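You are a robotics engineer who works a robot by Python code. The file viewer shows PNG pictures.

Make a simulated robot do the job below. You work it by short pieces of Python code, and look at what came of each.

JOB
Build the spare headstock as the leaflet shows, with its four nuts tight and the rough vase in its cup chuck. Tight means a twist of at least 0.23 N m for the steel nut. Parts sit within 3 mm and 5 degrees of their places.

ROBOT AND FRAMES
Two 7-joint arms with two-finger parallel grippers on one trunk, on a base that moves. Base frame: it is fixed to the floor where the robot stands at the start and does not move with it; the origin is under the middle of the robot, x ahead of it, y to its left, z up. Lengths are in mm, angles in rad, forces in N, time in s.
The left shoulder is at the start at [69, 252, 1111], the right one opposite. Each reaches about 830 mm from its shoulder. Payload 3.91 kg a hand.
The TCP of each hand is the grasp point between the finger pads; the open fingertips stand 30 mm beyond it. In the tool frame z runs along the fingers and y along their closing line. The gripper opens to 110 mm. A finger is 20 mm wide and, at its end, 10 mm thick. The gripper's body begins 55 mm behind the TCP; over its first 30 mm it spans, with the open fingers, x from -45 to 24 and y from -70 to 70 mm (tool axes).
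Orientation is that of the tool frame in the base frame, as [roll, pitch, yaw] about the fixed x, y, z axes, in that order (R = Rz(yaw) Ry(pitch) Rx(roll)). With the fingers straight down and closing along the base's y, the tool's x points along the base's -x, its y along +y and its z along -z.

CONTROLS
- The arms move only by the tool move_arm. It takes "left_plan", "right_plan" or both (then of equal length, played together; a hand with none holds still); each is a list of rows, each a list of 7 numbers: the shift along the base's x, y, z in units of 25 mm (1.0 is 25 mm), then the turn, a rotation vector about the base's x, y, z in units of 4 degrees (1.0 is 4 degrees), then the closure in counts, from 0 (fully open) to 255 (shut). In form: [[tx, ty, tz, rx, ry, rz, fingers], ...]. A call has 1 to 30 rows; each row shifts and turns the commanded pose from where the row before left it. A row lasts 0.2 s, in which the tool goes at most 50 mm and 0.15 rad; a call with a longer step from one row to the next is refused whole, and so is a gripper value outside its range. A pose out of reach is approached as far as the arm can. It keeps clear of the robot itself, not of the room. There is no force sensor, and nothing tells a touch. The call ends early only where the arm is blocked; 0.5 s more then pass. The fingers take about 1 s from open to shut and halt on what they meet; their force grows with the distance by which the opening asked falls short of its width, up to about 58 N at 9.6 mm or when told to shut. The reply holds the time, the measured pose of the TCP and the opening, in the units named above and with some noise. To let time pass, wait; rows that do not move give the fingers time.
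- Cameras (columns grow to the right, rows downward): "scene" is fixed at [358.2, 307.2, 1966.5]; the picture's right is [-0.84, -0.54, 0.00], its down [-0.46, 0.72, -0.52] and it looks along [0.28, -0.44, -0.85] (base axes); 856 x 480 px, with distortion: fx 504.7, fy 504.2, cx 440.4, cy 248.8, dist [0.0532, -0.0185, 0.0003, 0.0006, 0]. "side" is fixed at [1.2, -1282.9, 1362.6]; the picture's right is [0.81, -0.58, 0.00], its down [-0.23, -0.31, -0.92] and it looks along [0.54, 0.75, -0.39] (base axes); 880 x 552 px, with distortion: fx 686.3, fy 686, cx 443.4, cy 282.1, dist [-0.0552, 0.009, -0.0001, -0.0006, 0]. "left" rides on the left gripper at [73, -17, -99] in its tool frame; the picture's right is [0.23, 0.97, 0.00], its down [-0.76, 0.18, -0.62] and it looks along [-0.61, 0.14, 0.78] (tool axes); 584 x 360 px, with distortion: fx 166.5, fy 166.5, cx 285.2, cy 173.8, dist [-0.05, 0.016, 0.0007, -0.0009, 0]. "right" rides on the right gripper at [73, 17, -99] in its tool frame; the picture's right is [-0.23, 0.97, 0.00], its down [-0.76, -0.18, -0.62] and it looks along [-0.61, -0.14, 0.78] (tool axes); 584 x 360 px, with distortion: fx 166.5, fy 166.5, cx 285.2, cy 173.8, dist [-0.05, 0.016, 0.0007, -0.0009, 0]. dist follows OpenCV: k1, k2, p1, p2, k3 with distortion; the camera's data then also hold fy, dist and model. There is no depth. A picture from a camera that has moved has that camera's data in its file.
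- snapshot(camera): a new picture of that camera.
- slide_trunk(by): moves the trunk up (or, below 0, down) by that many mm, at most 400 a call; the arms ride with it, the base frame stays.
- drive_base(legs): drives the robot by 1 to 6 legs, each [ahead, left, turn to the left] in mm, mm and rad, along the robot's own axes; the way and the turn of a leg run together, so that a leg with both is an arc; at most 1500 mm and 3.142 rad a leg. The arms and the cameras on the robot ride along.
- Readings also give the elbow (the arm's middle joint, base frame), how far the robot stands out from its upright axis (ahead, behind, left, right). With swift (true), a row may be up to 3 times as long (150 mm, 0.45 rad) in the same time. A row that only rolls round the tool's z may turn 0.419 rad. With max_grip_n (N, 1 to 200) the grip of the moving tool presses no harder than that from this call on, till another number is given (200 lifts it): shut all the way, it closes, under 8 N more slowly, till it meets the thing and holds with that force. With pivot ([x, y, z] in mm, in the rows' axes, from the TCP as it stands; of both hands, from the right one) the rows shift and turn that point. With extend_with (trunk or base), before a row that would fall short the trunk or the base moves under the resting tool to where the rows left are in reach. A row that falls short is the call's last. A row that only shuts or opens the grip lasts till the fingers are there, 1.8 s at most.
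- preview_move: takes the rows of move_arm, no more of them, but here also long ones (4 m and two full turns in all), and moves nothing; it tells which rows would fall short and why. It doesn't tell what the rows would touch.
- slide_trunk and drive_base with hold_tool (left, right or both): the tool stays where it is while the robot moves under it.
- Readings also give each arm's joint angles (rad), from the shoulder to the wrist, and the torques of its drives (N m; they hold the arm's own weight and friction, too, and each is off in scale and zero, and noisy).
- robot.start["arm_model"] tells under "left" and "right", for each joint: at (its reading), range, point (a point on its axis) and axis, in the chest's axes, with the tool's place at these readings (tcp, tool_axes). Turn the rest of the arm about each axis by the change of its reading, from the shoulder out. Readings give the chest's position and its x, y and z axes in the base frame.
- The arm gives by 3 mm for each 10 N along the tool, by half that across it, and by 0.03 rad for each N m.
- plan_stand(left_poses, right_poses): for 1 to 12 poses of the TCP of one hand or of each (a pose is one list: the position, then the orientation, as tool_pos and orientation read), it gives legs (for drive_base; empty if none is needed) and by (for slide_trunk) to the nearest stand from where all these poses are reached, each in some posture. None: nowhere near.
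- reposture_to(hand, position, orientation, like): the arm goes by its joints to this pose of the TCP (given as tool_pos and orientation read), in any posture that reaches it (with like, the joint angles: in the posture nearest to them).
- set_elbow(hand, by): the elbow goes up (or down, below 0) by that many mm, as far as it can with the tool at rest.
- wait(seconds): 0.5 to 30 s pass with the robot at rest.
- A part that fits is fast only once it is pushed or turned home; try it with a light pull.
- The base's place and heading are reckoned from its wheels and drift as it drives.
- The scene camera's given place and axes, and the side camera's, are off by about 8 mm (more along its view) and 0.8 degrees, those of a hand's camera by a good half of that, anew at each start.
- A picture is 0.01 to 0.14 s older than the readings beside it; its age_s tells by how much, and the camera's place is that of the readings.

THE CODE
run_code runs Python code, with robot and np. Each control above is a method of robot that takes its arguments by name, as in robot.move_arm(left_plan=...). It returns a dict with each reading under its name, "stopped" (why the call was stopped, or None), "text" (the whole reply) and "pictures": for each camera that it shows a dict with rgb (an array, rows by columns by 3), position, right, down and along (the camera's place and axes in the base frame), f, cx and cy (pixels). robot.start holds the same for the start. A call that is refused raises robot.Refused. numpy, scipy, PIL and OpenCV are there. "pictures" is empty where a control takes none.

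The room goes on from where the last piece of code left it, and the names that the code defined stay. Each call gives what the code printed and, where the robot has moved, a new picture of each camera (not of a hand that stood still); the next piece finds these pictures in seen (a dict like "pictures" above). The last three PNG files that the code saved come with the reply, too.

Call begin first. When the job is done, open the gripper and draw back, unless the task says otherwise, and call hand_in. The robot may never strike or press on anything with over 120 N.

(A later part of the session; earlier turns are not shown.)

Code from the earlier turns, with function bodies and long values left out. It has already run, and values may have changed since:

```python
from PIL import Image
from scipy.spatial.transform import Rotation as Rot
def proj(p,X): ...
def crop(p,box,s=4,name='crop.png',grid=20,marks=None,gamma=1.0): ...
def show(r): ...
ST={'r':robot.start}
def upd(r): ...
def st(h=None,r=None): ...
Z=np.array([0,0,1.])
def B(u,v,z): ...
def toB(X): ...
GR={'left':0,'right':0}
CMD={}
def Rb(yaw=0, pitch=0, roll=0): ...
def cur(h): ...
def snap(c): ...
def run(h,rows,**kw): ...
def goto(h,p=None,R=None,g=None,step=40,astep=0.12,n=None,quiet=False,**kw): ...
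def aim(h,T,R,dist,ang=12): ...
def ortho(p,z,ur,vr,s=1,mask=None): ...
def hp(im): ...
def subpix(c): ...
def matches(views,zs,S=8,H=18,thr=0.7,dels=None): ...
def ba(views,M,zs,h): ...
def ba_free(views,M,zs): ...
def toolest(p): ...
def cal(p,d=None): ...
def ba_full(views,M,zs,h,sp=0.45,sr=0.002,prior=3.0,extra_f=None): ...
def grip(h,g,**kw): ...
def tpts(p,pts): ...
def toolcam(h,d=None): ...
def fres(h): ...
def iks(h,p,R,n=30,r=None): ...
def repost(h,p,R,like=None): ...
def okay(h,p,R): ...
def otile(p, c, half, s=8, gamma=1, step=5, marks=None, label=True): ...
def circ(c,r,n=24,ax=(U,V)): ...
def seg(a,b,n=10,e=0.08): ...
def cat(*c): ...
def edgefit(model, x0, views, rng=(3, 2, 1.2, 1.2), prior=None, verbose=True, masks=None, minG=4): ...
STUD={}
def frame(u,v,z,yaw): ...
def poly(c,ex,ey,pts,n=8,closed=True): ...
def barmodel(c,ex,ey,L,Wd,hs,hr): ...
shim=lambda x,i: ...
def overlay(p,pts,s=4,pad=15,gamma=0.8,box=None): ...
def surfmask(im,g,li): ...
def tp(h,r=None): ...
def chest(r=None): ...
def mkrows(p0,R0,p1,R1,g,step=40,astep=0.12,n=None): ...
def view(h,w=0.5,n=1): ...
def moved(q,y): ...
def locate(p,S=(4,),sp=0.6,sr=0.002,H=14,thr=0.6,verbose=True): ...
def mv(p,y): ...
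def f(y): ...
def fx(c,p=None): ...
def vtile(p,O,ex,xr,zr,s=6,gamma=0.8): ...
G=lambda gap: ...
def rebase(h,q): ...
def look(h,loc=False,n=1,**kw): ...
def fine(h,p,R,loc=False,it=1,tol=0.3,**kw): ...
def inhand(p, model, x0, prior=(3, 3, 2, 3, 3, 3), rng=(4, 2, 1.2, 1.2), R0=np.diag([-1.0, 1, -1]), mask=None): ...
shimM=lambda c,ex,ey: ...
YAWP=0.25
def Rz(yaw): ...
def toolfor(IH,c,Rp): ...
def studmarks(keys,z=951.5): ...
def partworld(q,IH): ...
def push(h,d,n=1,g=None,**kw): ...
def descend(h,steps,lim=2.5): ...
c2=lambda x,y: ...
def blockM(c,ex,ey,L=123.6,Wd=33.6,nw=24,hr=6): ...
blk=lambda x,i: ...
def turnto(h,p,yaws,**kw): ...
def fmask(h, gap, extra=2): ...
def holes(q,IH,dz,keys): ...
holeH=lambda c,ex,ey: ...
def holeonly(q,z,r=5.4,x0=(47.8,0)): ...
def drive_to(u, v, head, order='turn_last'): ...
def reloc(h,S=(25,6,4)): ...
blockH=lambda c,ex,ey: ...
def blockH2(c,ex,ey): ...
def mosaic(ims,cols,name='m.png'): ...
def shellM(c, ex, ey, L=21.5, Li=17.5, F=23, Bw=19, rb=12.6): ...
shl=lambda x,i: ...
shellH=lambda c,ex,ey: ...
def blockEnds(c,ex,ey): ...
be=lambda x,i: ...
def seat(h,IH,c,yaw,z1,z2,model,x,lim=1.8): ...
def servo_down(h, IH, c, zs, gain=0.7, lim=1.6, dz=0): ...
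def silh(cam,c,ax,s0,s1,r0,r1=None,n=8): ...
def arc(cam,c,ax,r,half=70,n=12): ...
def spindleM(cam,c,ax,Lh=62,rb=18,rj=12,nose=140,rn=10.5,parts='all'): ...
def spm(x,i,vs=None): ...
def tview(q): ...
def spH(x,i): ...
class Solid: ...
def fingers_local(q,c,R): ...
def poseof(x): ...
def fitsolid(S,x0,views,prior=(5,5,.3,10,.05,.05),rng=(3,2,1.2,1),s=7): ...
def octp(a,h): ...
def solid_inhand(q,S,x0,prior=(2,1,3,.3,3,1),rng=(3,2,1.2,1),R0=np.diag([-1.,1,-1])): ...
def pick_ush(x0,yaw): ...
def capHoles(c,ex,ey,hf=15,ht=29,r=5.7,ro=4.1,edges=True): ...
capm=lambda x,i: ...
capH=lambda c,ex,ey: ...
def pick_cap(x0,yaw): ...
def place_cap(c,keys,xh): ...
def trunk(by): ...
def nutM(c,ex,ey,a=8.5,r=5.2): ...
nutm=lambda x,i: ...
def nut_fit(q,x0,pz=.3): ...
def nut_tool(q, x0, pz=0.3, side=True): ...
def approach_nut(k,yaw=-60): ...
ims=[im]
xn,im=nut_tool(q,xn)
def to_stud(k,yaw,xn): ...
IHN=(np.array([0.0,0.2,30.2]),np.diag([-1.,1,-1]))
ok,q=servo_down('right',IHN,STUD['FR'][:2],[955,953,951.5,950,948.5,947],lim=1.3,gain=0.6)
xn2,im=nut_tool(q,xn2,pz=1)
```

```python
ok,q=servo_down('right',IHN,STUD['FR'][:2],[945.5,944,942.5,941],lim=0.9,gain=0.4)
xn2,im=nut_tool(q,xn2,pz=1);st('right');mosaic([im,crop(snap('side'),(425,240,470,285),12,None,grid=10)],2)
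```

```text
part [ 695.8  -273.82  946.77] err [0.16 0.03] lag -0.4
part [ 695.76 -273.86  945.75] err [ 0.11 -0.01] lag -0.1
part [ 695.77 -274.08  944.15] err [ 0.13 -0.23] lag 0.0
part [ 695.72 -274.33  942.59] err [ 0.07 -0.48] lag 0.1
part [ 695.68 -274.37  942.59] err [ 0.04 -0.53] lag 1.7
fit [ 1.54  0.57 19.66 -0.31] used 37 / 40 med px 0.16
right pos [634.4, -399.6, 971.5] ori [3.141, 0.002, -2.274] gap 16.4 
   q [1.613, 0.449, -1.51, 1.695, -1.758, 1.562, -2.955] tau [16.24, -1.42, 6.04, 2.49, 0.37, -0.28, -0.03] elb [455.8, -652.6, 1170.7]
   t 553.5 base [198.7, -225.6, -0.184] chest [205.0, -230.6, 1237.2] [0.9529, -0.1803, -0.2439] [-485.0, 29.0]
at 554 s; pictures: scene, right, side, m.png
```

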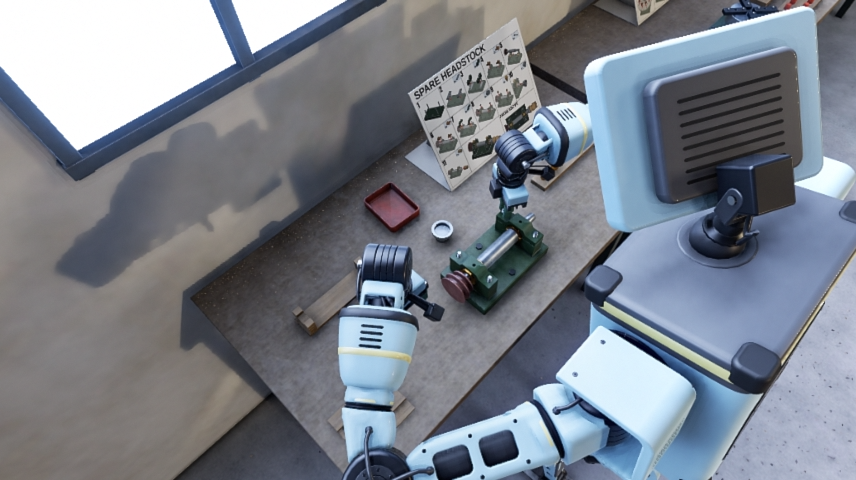

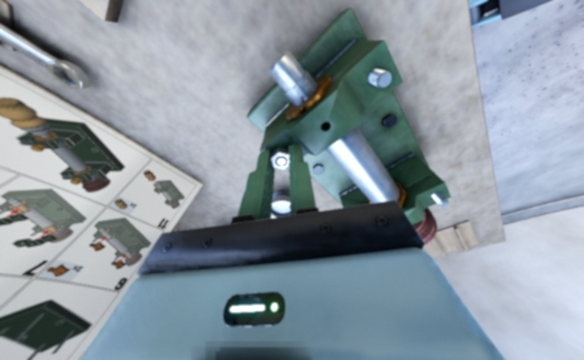

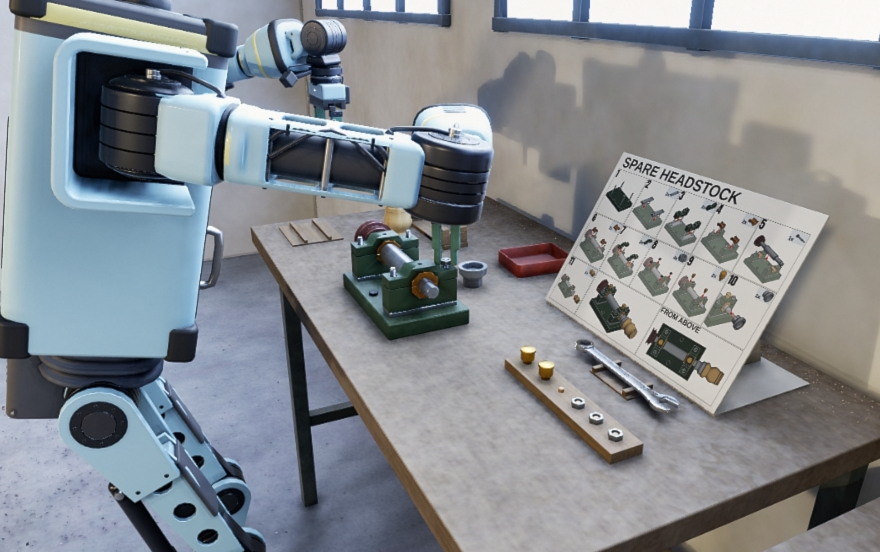

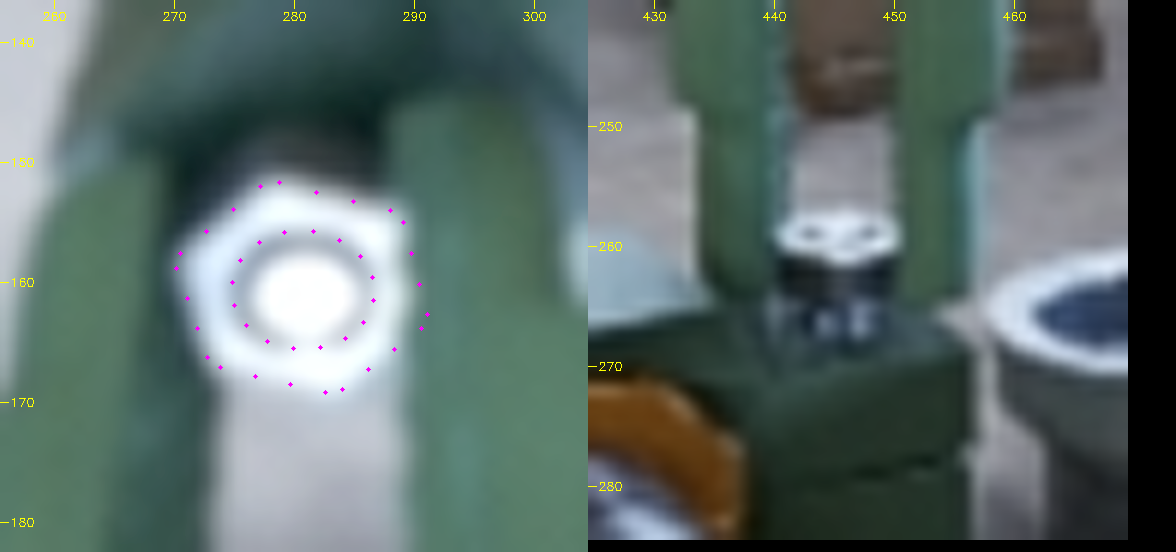

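```python
YAW={'right':60.0}
def twist(h,dyaw,dz=0,n=None,g=None,**kw):
    p0,R0=cur(h);n=n or max(1,int(np.ceil(abs(dyaw)/15)))
    if g is not None: GR[h]=g
    rows=[[0,0,dz/n/25,0,0,dyaw/n/4,float(GR[h])] for i in range(n)]
    r=run(h,rows,**kw);CMD[h]=(p0+Z*dz,Rot.from_euler('z',dyaw,degrees=True).as_matrix()@R0);YAW[h]+=dyaw
    if r['stopped'] or r['short']: print('!! short/stop');CMD.pop(h)
    return r
def status(h,loc=True,tag=''):
    p=view(h);q=locate(p,verbose=False) if loc else cal(p);t,R=q['tool'];c=cur(h);r=ST['r']
    w=np.degrees(Rot.from_matrix(R@c[1].T).as_rotvec())
    print(tag,'yaw %.0f'%YAW[h],'tool',toB(t),'lag',toB(t-c[0]),'rot',toB(w),'gap',r[h+'_finger_gap'],'tau567',r[h+'_joint torques'][4:],'q7',r[h+'_joint angles'][6]);return q
ims=[]
for i in range(4):
    twist('right',-60);q=status('right');ims.append(crop(q,(255,135,305,185),8,None,grid=10))
    lag=q['tool'][0][2]-cur('right')[0][2]
    if lag<1.2: push('right',Z*(lag-1.6))
mosaic(ims,4)
```

```text
yaw 0 tool [ 695.58 -274.28  972.5 ] lag [-0.07 -0.55  1.44] rot [-0.03 -0.3   0.59] gap 16.4 tau567 [-0.06, -0.14, -0.03] q7 -1.922
 yaw -60 tool [ 695.41 -274.18  972.09] lag [-0.23 -0.44  1.03] rot [-0.22 -0.32  0.  ] gap 16.4 tau567 [0.14, -0.68, 0.01] q7 -0.874
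 at [ 695.54 -273.76  971.  ] lag [-0.11 -0.02  0.51] rot [-0.24 -0.38  0.13] gap 16.4 tau [15.81, -2.32, 5.8, 2.6, 0.1, -0.71, -0.08]
 yaw -120 tool [ 695.65 -273.76  971.83] lag [ 0.   -0.03  1.34] rot [-0.41  0.02  0.43] gap 16.4 tau567 [-0.14, -0.6, -0.04] q7 0.143
 yaw -180 tool [ 695.92 -274.07  971.6 ] lag [ 0.28 -0.33  1.12] rot [-0.15  0.23 -0.03] gap 16.4 tau567 [-0.13, -0.35, -0.06] q7 1.178
 at [ 696.43 -275.32  972.1 ] lag [ 0.79 -1.58  2.1 ] rot [-0.32  0.34  0.1 ] gap 16.4 tau [15.77, -0.56, 5.23, 3.44, -0.01, -0.07, -0.01]
at 561 s; pictures: scene, right, side, m.png
```

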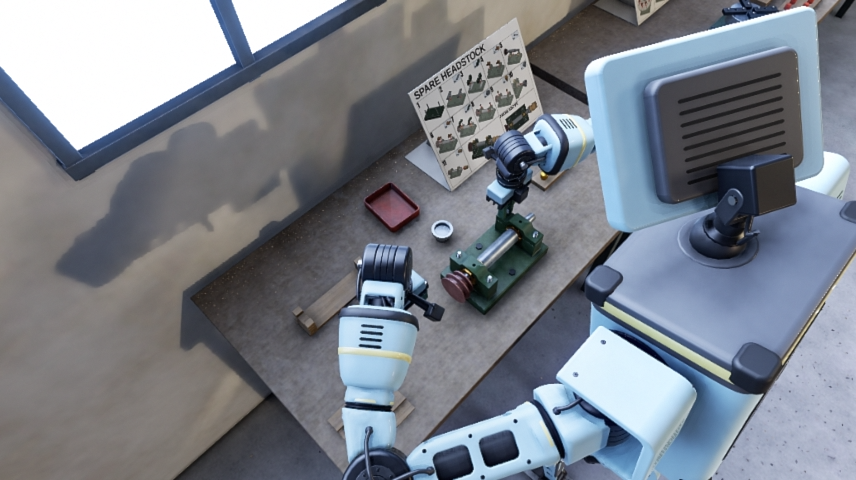

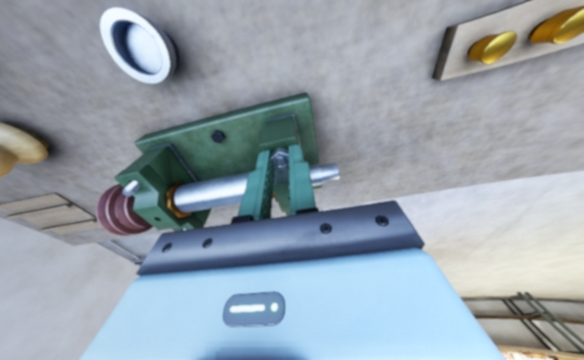

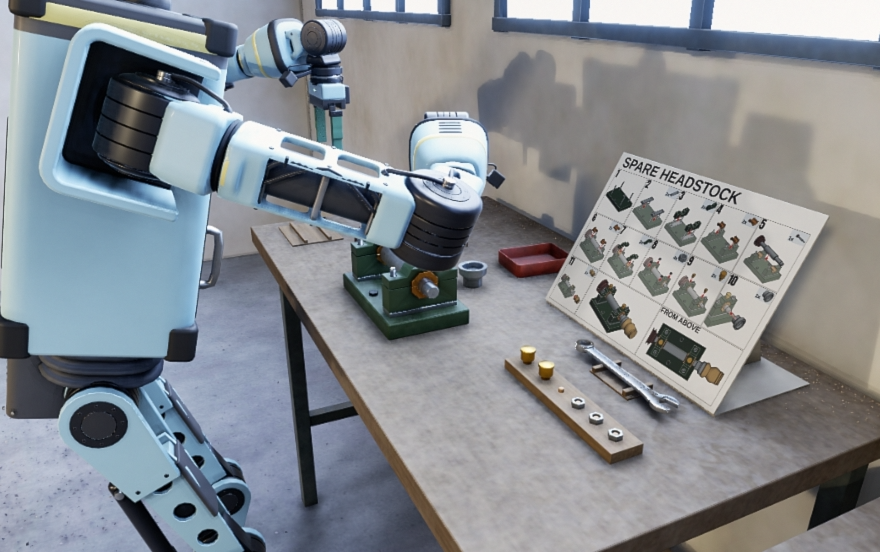

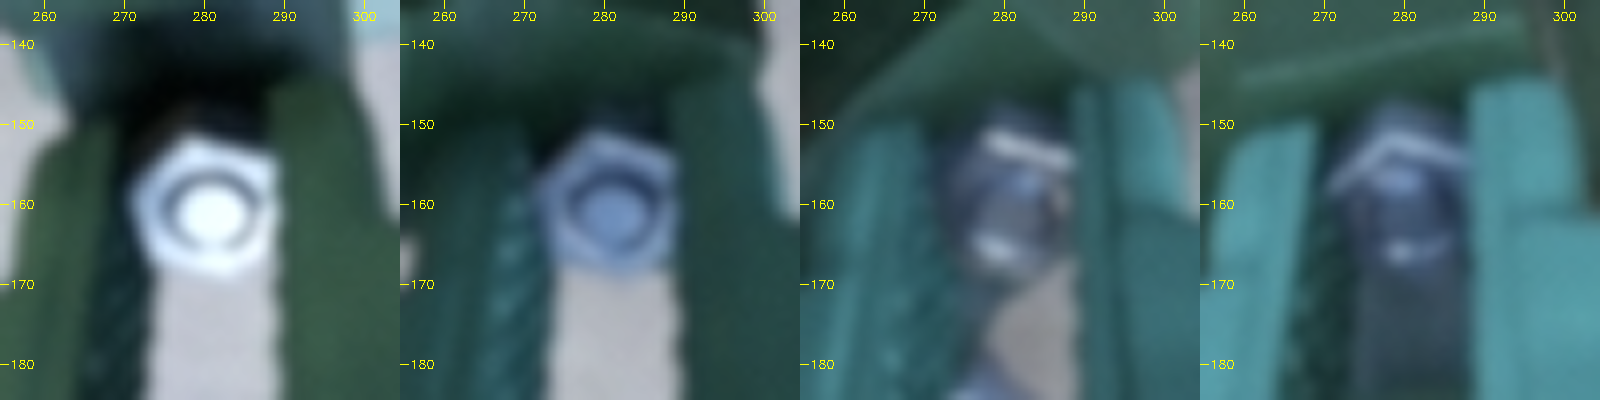

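```python
print(YAW, GR, IHN)
status('right')
```

```text
{'right': -180.0} {'left': 0, 'right': 255} (array([ 0. ,  0.2, 30.2]), array([[-1.,  0.,  0.],
       [ 0.,  1.,  0.],
       [ 0.,  0., -1.]]))
 yaw -180 tool [ 695.98 -274.06  971.6 ] lag [ 0.33 -0.33  1.6 ] rot [-0.12  0.21 -0.04] gap 16.4 tau567 [0.06, -0.06, -0.02] q7 1.178
at 561 s; pictures: scene, side
```

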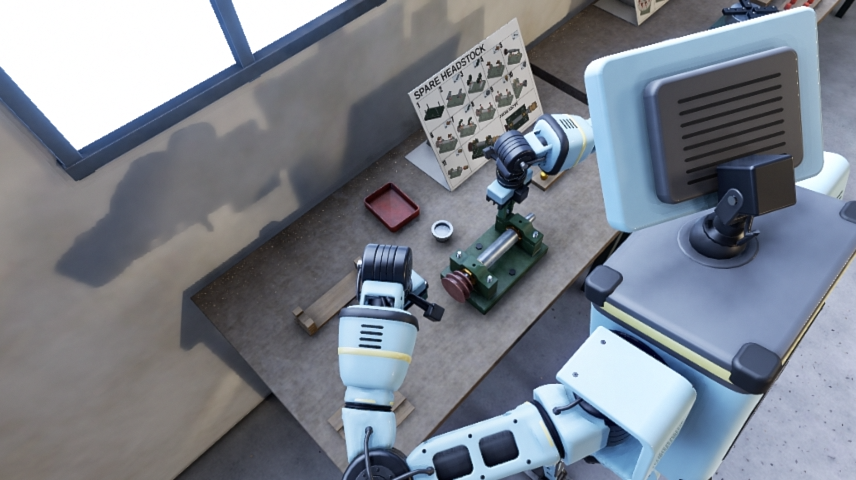

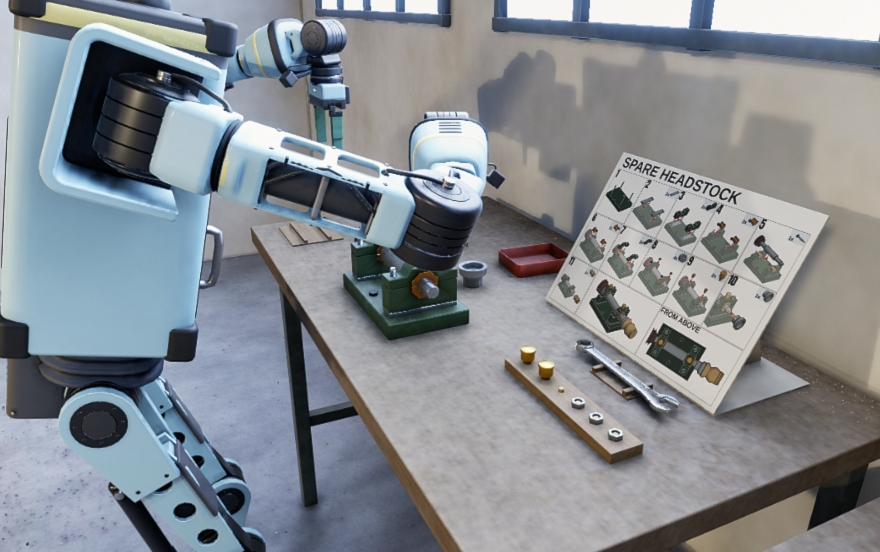

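```python
h='right'
push(h,Z*1.5)
grip(h,G(26))
push(h,Z*12,n=2)
q=look(h,True,n=3)
x=nut_fit(q,[695.6,-273.8,949.4,0,8.5,5.2],pz=2);print(x)
im1=otile(q,(695.6,-273.8,949.4),40,10);im2=overlay(q,nutm(x,0)[0],25,12)
mosaic([im1,im2],2,'a.png')
```

```text
at [ 696.43 -275.32  972.1 ] lag [ 0.79 -1.58  0.6 ] rot [-0.32  0.34  0.1 ] gap 16.4 tau [18.13, -0.17, 6.32, 4.01, 0.21, 0.18, -0.13]
right gap 26.4
 at [ 695.47 -273.97  983.7 ] lag [-0.18 -0.24  0.2 ] rot [-0.32  0.34  0.16] gap 26.4 tau [18.45, -0.89, 6.65, 3.33, -0.01, 0.12, -0.05]
locate n 130 med px 0.12 shift [ 0.12  0.02 -0.26] rot [ 0.19 -0.07 -0.07] -> tool [ 695.51 -273.43  983.58]
right est [ 695.51 -273.43  983.58] minus cmd [-0.14  0.3   0.08] rot [-0.13  0.22  0.09]
fit [ 698.27 -274.99  952.14    0.19    8.57    5.26] used 32 / 40 med px 0.21
[ 698.27 -274.99  952.14    0.19    8.57    5.26]
at 564 s; pictures: scene, right, side, a.png
```

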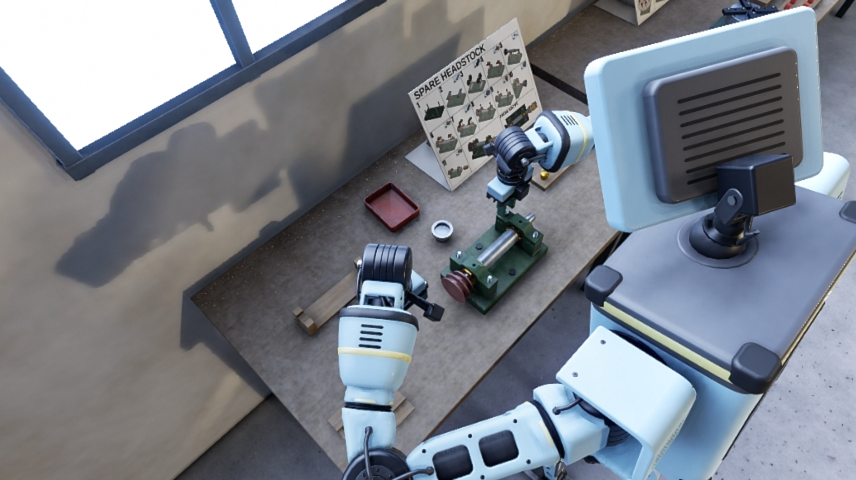

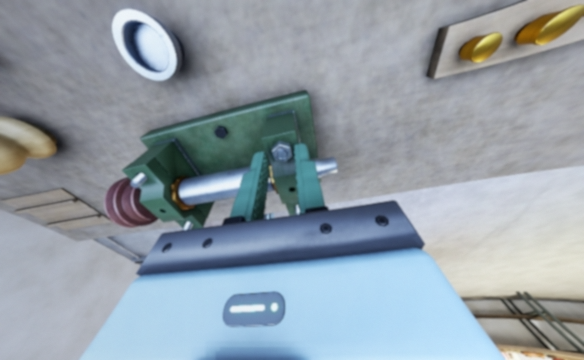

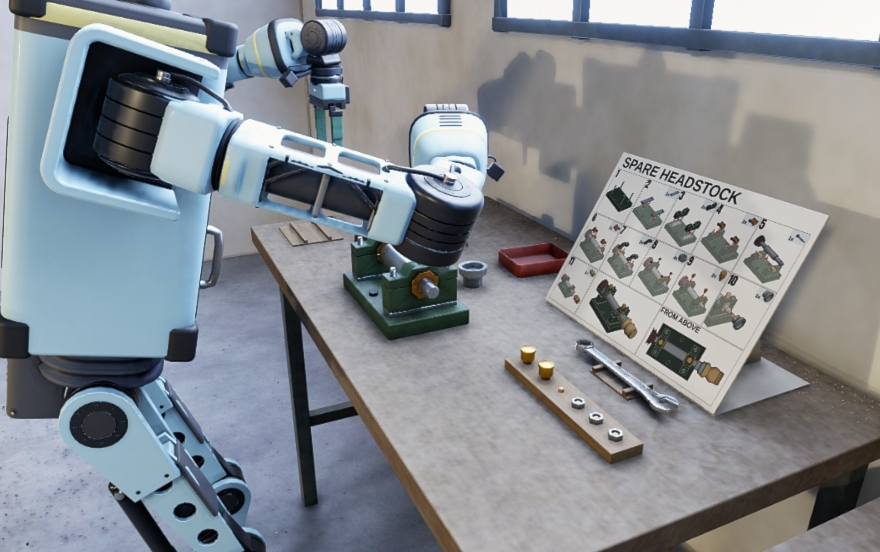

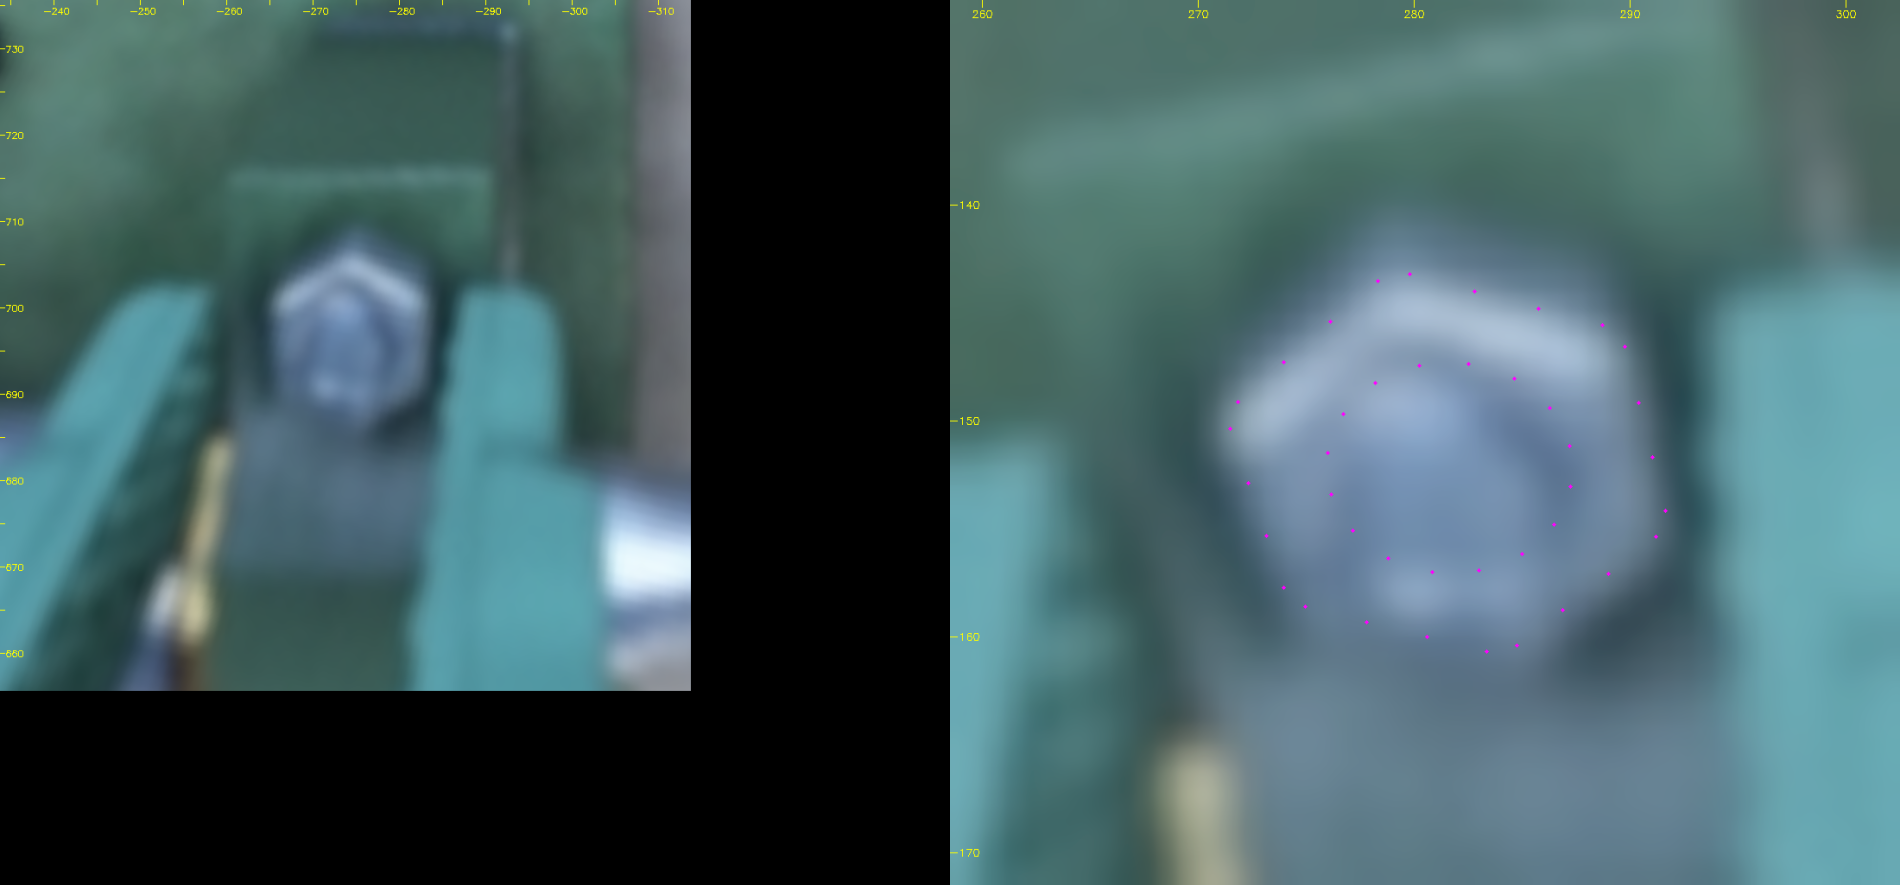

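```python
def tau7(h,n=4):
    v=[]
    for i in range(n):
        r=upd(robot.wait(seconds=0.5));v.append(r[h+'_joint torques'][6])
    return np.mean(v)
def regrip(h,key,yaw,z,f=30,gap=26,zup=983.5):
    c=STUD[key][:2]
    if GR[h]==255: grip(h,G(gap))
    p0,R0=cur(h)
    if p0[2]<zup-0.5: goto(h,np.array([*p0[:2],zup]),quiet=True,step=8)
    if abs(yaw-YAW[h])>0.1: twist(h,yaw-YAW[h],n=int(np.ceil(abs(yaw-YAW[h])/20)))
    q=locate(view(h),verbose=False);rebase(h,q)
    goto(h,B(*c,z+3),Rb(yaw+YAWP*0),quiet=True,step=8)
    q=locate(view(h),verbose=False);rebase(h,q)
    goto(h,B(*c,z),Rb(yaw),quiet=True,step=8)
    status(h,tag='open')
    grip(h,255,max_grip_n=f)
    return status(h,tag='shut')
def screw(h,tot,piece=60,pitch=1.5,tlim=0.25):
    done=0
    while done<tot-0.1:
        d=min(piece,tot-done);r=twist(h,-d,dz=-pitch*d/360,n=int(np.ceil(d/8)));done+=d
        q=status(h)
        if r['stopped'] or r['short'] or abs(ST['r'][h+'_joint torques'][6])>tlim: print('torque/stop');return False
    return True
q=regrip('right','FR',60,973.5)
screw('right',300)
```

```text
open yaw 60 tool [ 696.12 -273.81  976.91] lag [0.48 0.03 3.41] rot [ 0.16  0.11 -0.17] gap 26.0 tau567 [0.44, 0.17, -0.01] q7 -2.951
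right gap 16.4
shut yaw 60 tool [ 696.03 -274.09  974.12] lag [ 0.39 -0.25  0.62] rot [ 0.07  0.15 -0.21] gap 16.1 tau567 [0.48, -0.03, -0.07] q7 -2.95
 yaw 0 tool [ 695.89 -274.37  973.78] lag [ 0.24 -0.53  0.53] rot [ 0.08 -0.31 -0.27] gap 16.1 tau567 [0.46, -0.07, -0.06] q7 -1.906
 yaw -60 tool [ 695.51 -274.59  973.45] lag [-0.13 -0.74  0.45] rot [-0.01 -0.38 -0.2 ] gap 16.1 tau567 [0.38, -0.04, -0.04] q7 -0.869
 yaw -120 tool [ 695.33 -274.    973.14] lag [-0.32 -0.15  0.39] rot [-0.22 -0.24 -0.28] gap 16.1 tau567 [0.49, -0.04, 0.02] q7 0.162
 yaw -180 tool [ 695.46 -273.94  973.  ] lag [-0.19 -0.1   0.5 ] rot [-0.27 -0.09 -0.03] gap 16.1 tau567 [0.48, -0.01, -0.03] q7 1.178
 yaw -240 tool [ 695.96 -273.75  972.67] lag [0.32 0.09 0.42] rot [-0.13  0.09 -0.18] gap 16.1 tau567 [-0.09, 0.16, -0.02] q7 2.232
at 583 s; pictures: scene, right, side
```

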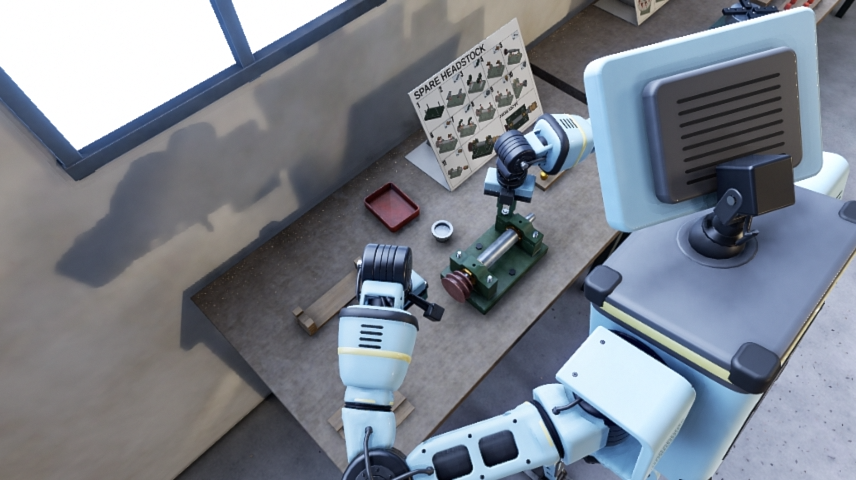

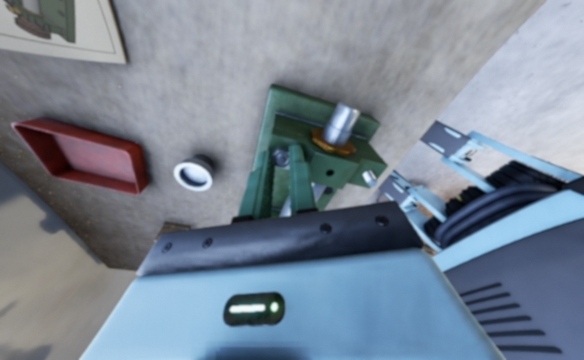

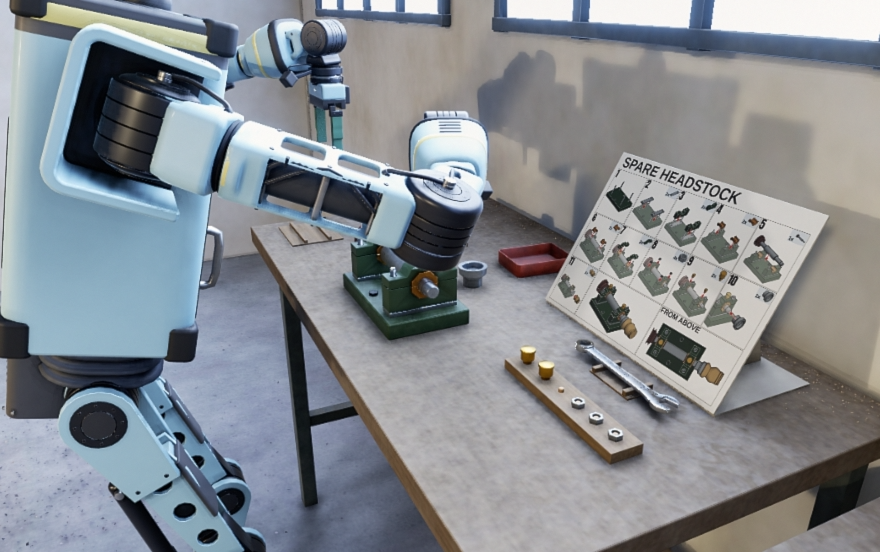

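```python
grip('right',G(20.5))
q=regrip('right','FR',0,972.6)
ok=screw('right',180,pitch=1.7)
if ok:
    q=regrip('right','FR',0,972.4)
    ok=screw('right',180,pitch=1.7)
```

```text
right gap 20.4
open yaw 0 tool [ 695.46 -273.77  972.62] lag [-0.18  0.08  0.02] rot [0.04 0.07 0.14] gap 20.6 tau567 [-0.05, 0.1, -0.06] q7 -1.908
right gap 16.5
shut yaw 0 tool [ 695.37 -274.13  972.61] lag [-0.27 -0.28  0.01] rot [-0.12  0.04  0.1 ] gap 16.5 tau567 [0.11, -0.59, -0.04] q7 -1.906
 yaw -60 tool [ 695.29 -274.13  972.34] lag [-0.36 -0.29  0.03] rot [0.11 0.14 0.12] gap 16.5 tau567 [-0.22, -0.45, -0.01] q7 -0.867
 yaw -120 tool [ 695.56 -273.74  971.93] lag [-0.09  0.1  -0.1 ] rot [0.24 0.   0.32] gap 16.5 tau567 [-0.41, -0.55, -0.03] q7 0.164
 yaw -180 tool [ 696.02 -274.04  971.82] lag [ 0.37 -0.2   0.07] rot [ 0.01 -0.05  0.  ] gap 16.5 tau567 [-0.28, -0.53, 0.02] q7 1.199
right gap 26.0
open yaw 0 tool [ 695.47 -273.69  972.01] lag [-0.18  0.15 -0.39] rot [-0.16 -0.2   0.22] gap 26.0 tau567 [-0.03, 0.16, -0.08] q7 -1.908
right gap 16.4
shut yaw 0 tool [ 695.7  -274.1   972.12] lag [ 0.05 -0.25 -0.28] rot [-0.2  -0.15  0.18] gap 16.2 tau567 [-0.04, 0.1, -0.02] q7 -1.908
 yaw -60 tool [ 695.48 -274.18  971.81] lag [-0.16 -0.33 -0.3 ] rot [-0.21  0.17 -0.22] gap 16.2 tau567 [-0.39, -0.39, -0.04] q7 -0.867
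 yaw -120 tool [ 695.73 -273.95  971.52] lag [ 0.08 -0.11 -0.32] rot [ 0.05  0.39 -0.11] gap 16.2 tau567 [-0.31, -0.33, -0.01] q7 0.169
 yaw -180 tool [ 695.9  -274.23  971.37] lag [ 0.26 -0.39 -0.18] rot [ 0.23  0.25 -0.16] gap 16.2 tau567 [-0.27, -0.52, -0.06] q7 1.197
at 614 s; pictures: scene, right, side
```

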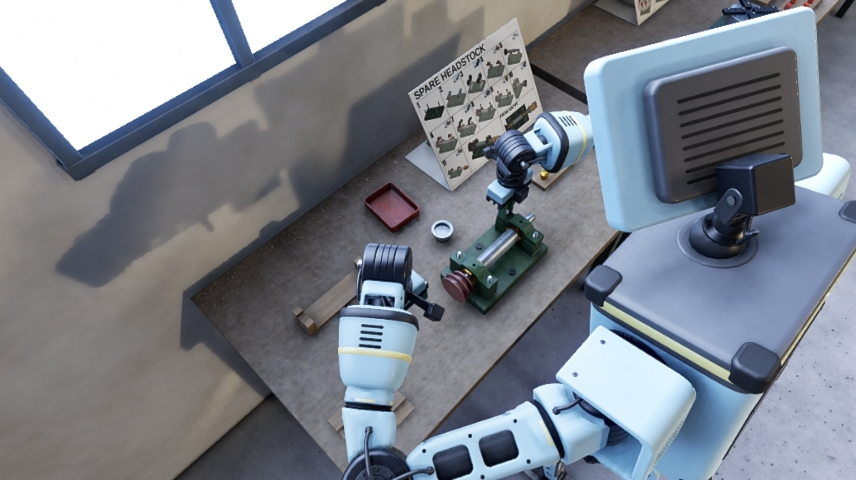

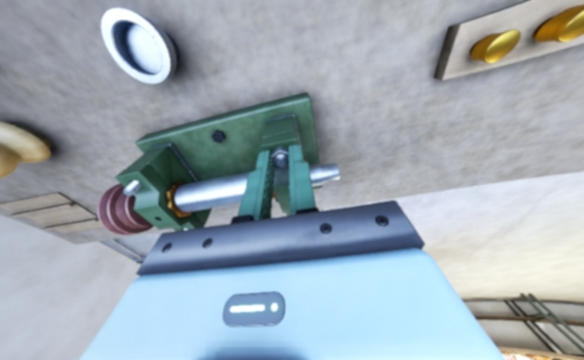

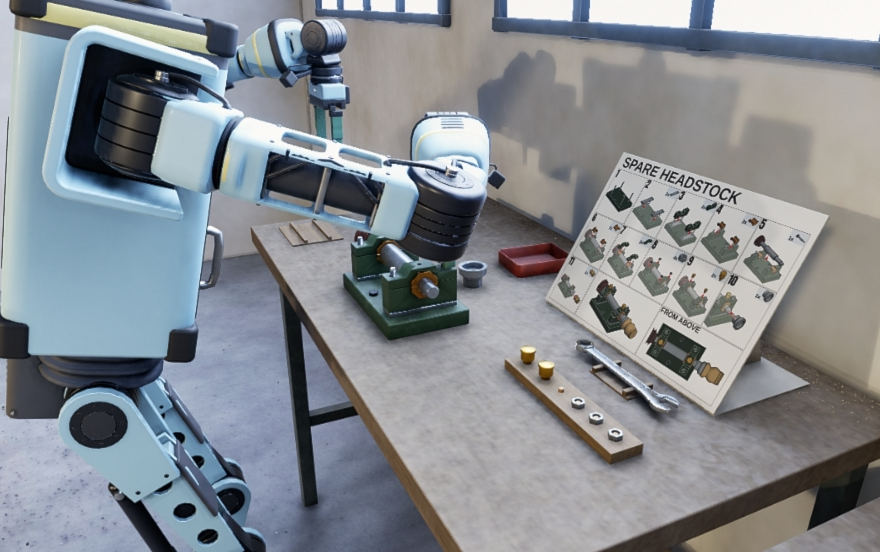

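```python
q=regrip('right','FR',0,972.4)
ok=screw('right',180,piece=30,pitch=1.5,tlim=0.15)
```

```text
right gap 26.1
open yaw 0 tool [ 695.33 -274.25  972.51] lag [-0.32 -0.4   0.11] rot [-0.03  0.3  -0.19] gap 26.1 tau567 [-0.01, 0.12, -0.05] q7 -1.904
right gap 16.1
shut yaw 0 tool [ 695.33 -274.13  972.53] lag [-0.31 -0.28  0.13] rot [-0.03  0.29 -0.21] gap 16.0 tau567 [-0.02, 0.11, -0.02] q7 -1.904
 yaw -30 tool [ 695.2  -274.18  972.24] lag [-0.44 -0.33 -0.04] rot [ 0.17  0.24 -0.1 ] gap 16.0 tau567 [0.05, 0.11, -0.12] q7 -1.388
 yaw -60 tool [ 695.23 -274.    972.18] lag [-0.42 -0.15  0.03] rot [ 0.32  0.13 -0.28] gap 16.0 tau567 [-0.03, 0.12, -0.11] q7 -0.864
 yaw -90 tool [ 695.37 -273.62  972.19] lag [-0.28  0.22  0.16] rot [ 0.41 -0.09 -0.32] gap 16.0 tau567 [0.14, 0.68, -0.02] q7 -0.344
 yaw -120 tool [ 695.66 -273.65  971.85] lag [ 0.01  0.2  -0.05] rot [ 0.47 -0.32 -0.12] gap 16.0 tau567 [0.06, 0.71, 0.02] q7 0.169
 yaw -150 tool [ 695.79 -273.71  971.65] lag [ 0.14  0.14 -0.13] rot [ 0.34 -0.47 -0.09] gap 16.0 tau567 [0.22, 0.61, -0.05] q7 0.682
 yaw -180 tool [ 696.   -274.15  971.81] lag [ 0.35 -0.31  0.16] rot [ 0.22 -0.51 -0.28] gap 16.1 tau567 [0.18, 0.67, -0.01] q7 1.203
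at 632 s; pictures: scene, side
```

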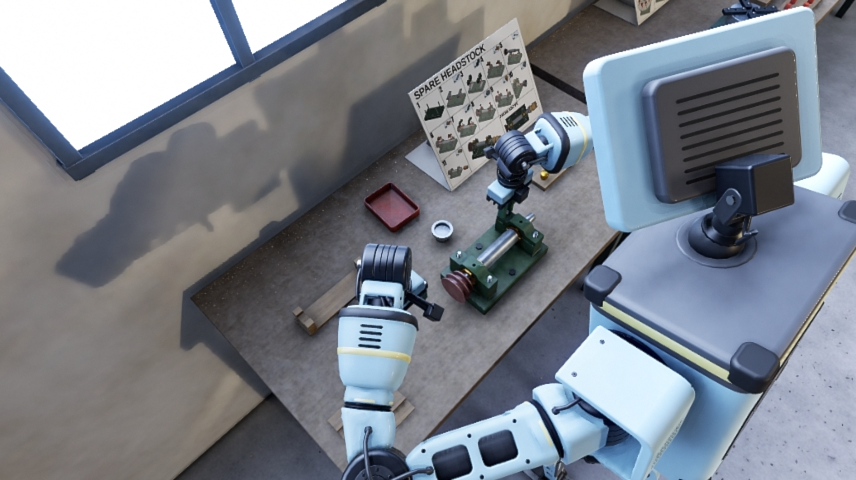

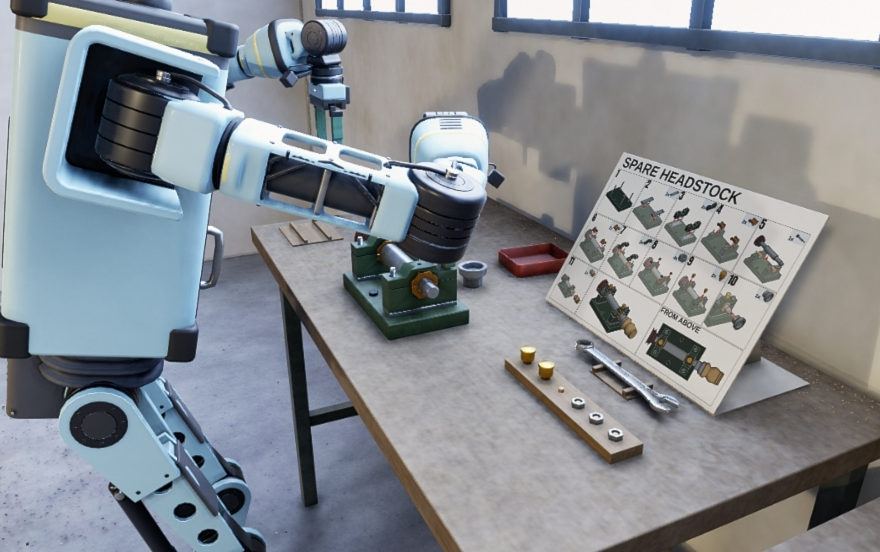

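```python
q=regrip('right','FR',0,972.3)
ok=screw('right',180,piece=20,pitch=1.5,tlim=0.17)
```

```text
right gap 26.3
open yaw 0 tool [ 695.09 -273.09  972.27] lag [-0.56  0.75 -0.03] rot [ 0.15  0.01 -0.32] gap 26.3 tau567 [-0.04, 0.1, -0.08] q7 -1.899
right gap 16.3
shut yaw 0 tool [ 695.12 -274.26  972.33] lag [-0.52 -0.42  0.03] rot [ 0.04  0.05 -0.37] gap 16.3 tau567 [-0.03, 0.0, -0.07] q7 -1.899
 yaw -20 tool [ 695.19 -274.04  972.09] lag [-0.45 -0.2  -0.13] rot [-0.09  0.11 -0.5 ] gap 16.3 tau567 [0.27, -0.45, -0.04] q7 -1.552
 yaw -40 tool [ 695.13 -273.74  972.02] lag [-0.51  0.11 -0.12] rot [-0.05 -0.04 -0.36] gap 16.3 tau567 [-0.19, 0.02, -0.07] q7 -1.206
 yaw -60 tool [ 695.08 -273.77  971.99] lag [-0.57  0.08 -0.06] rot [-0.02 -0.    0.  ] gap 16.3 tau567 [-0.08, 0.09, -0.11] q7 -0.867
 yaw -80 tool [ 695.39 -273.44  972.05] lag [-0.25  0.4   0.09] rot [-0.02  0.09 -0.27] gap 16.3 tau567 [-0.27, 0.12, -0.05] q7 -0.52
 yaw -100 tool [ 695.74 -273.22  971.77] lag [ 0.1   0.62 -0.11] rot [-0.41 -0.06  0.07] gap 16.3 tau567 [0.34, -0.18, -0.07] q7 -0.176
 yaw -120 tool [ 695.8  -273.01  971.62] lag [ 0.16  0.84 -0.18] rot [-0.49 -0.13 -0.16] gap 16.3 tau567 [0.63, 0.31, -0.03] q7 0.173
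 yaw -140 tool [ 696.07 -273.53  971.6 ] lag [ 0.43  0.31 -0.12] rot [-0.11 -0.12 -0.23] gap 16.3 tau567 [0.5, 0.31, -0.01] q7 0.513
 yaw -160 tool [ 696.17 -273.97  971.74] lag [ 0.53 -0.13  0.1 ] rot [-0.06 -0.25 -0.39] gap 16.3 tau567 [0.31, -0.3, 0.0] q7 0.855
 yaw -180 tool [ 696.47 -274.14  971.47] lag [ 0.82 -0.3  -0.08] rot [ 0.04  0.06 -0.11] gap 16.3 tau567 [0.43, -0.17, -0.11] q7 1.189
at 655 s; pictures: scene, side
```

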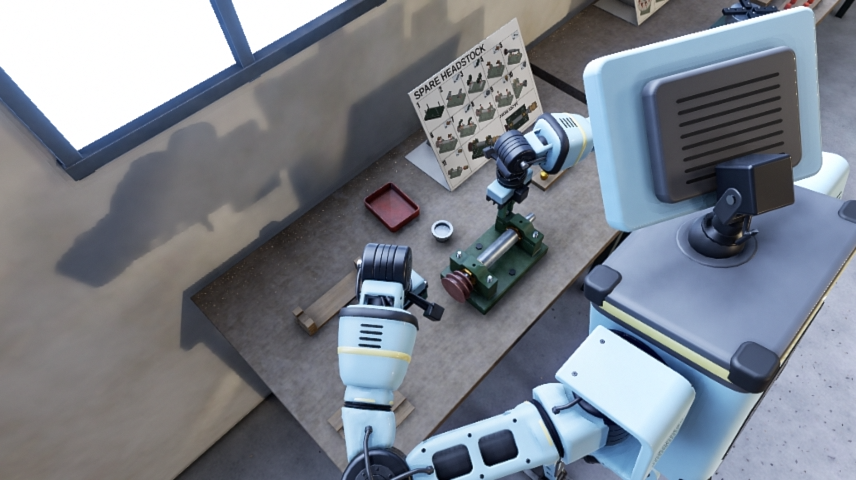

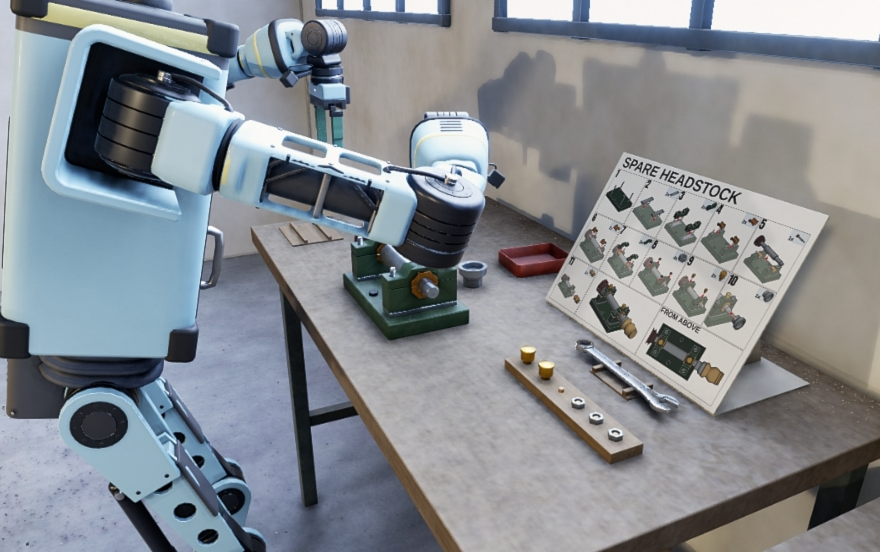

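```python
h='right'
grip(h,G(30));push(h,Z*12,n=2)
def nutpic(h,key,z,n=3):
    q=look(h,True,n=n);c=STUD[key][:2]
    def m(x,i):
        return nutm(np.array([c[0],c[1],x[0],x[1],8.5,5.2]),i)
    x=edgefit(lambda x,i:nutm(x,i),[*c,z,0,8.5,5.2],[q],prior=[.2,.2,3,20,.1,.1],rng=(2,1.2,1))
    im1=otile(q,(*c,z),30,12);im2=overlay(q,nutm(x,0)[0],25,14)
    mosaic([im1,im2],2,'a.png');return q,x
q,x=nutpic('right','FR',945.3)
```

```text
right gap 30.2
 at [ 695.21 -274.73  985.7 ] lag [-0.44 -0.89  2.15] rot [-0.15  0.23 -0.07] gap 30.2 tau [18.9, -0.94, 6.93, 3.61, 0.1, 0.19, 0.01]
locate n 126 med px 0.12 shift [ 1.48 -0.02 -1.17] rot [ 0.17 -0.21 -0.15] -> tool [ 696.15 -273.99  984.43]
right est [ 696.15 -273.99  984.43] minus cmd [ 0.51 -0.14  0.88] rot [ 0.06 -0.01 -0.1 ]
fit [ 695.63 -274.16  943.66   -0.63    8.88    4.65] used 34 / 40 med px 0.14
at 657 s; pictures: scene, right, side, a.png
```

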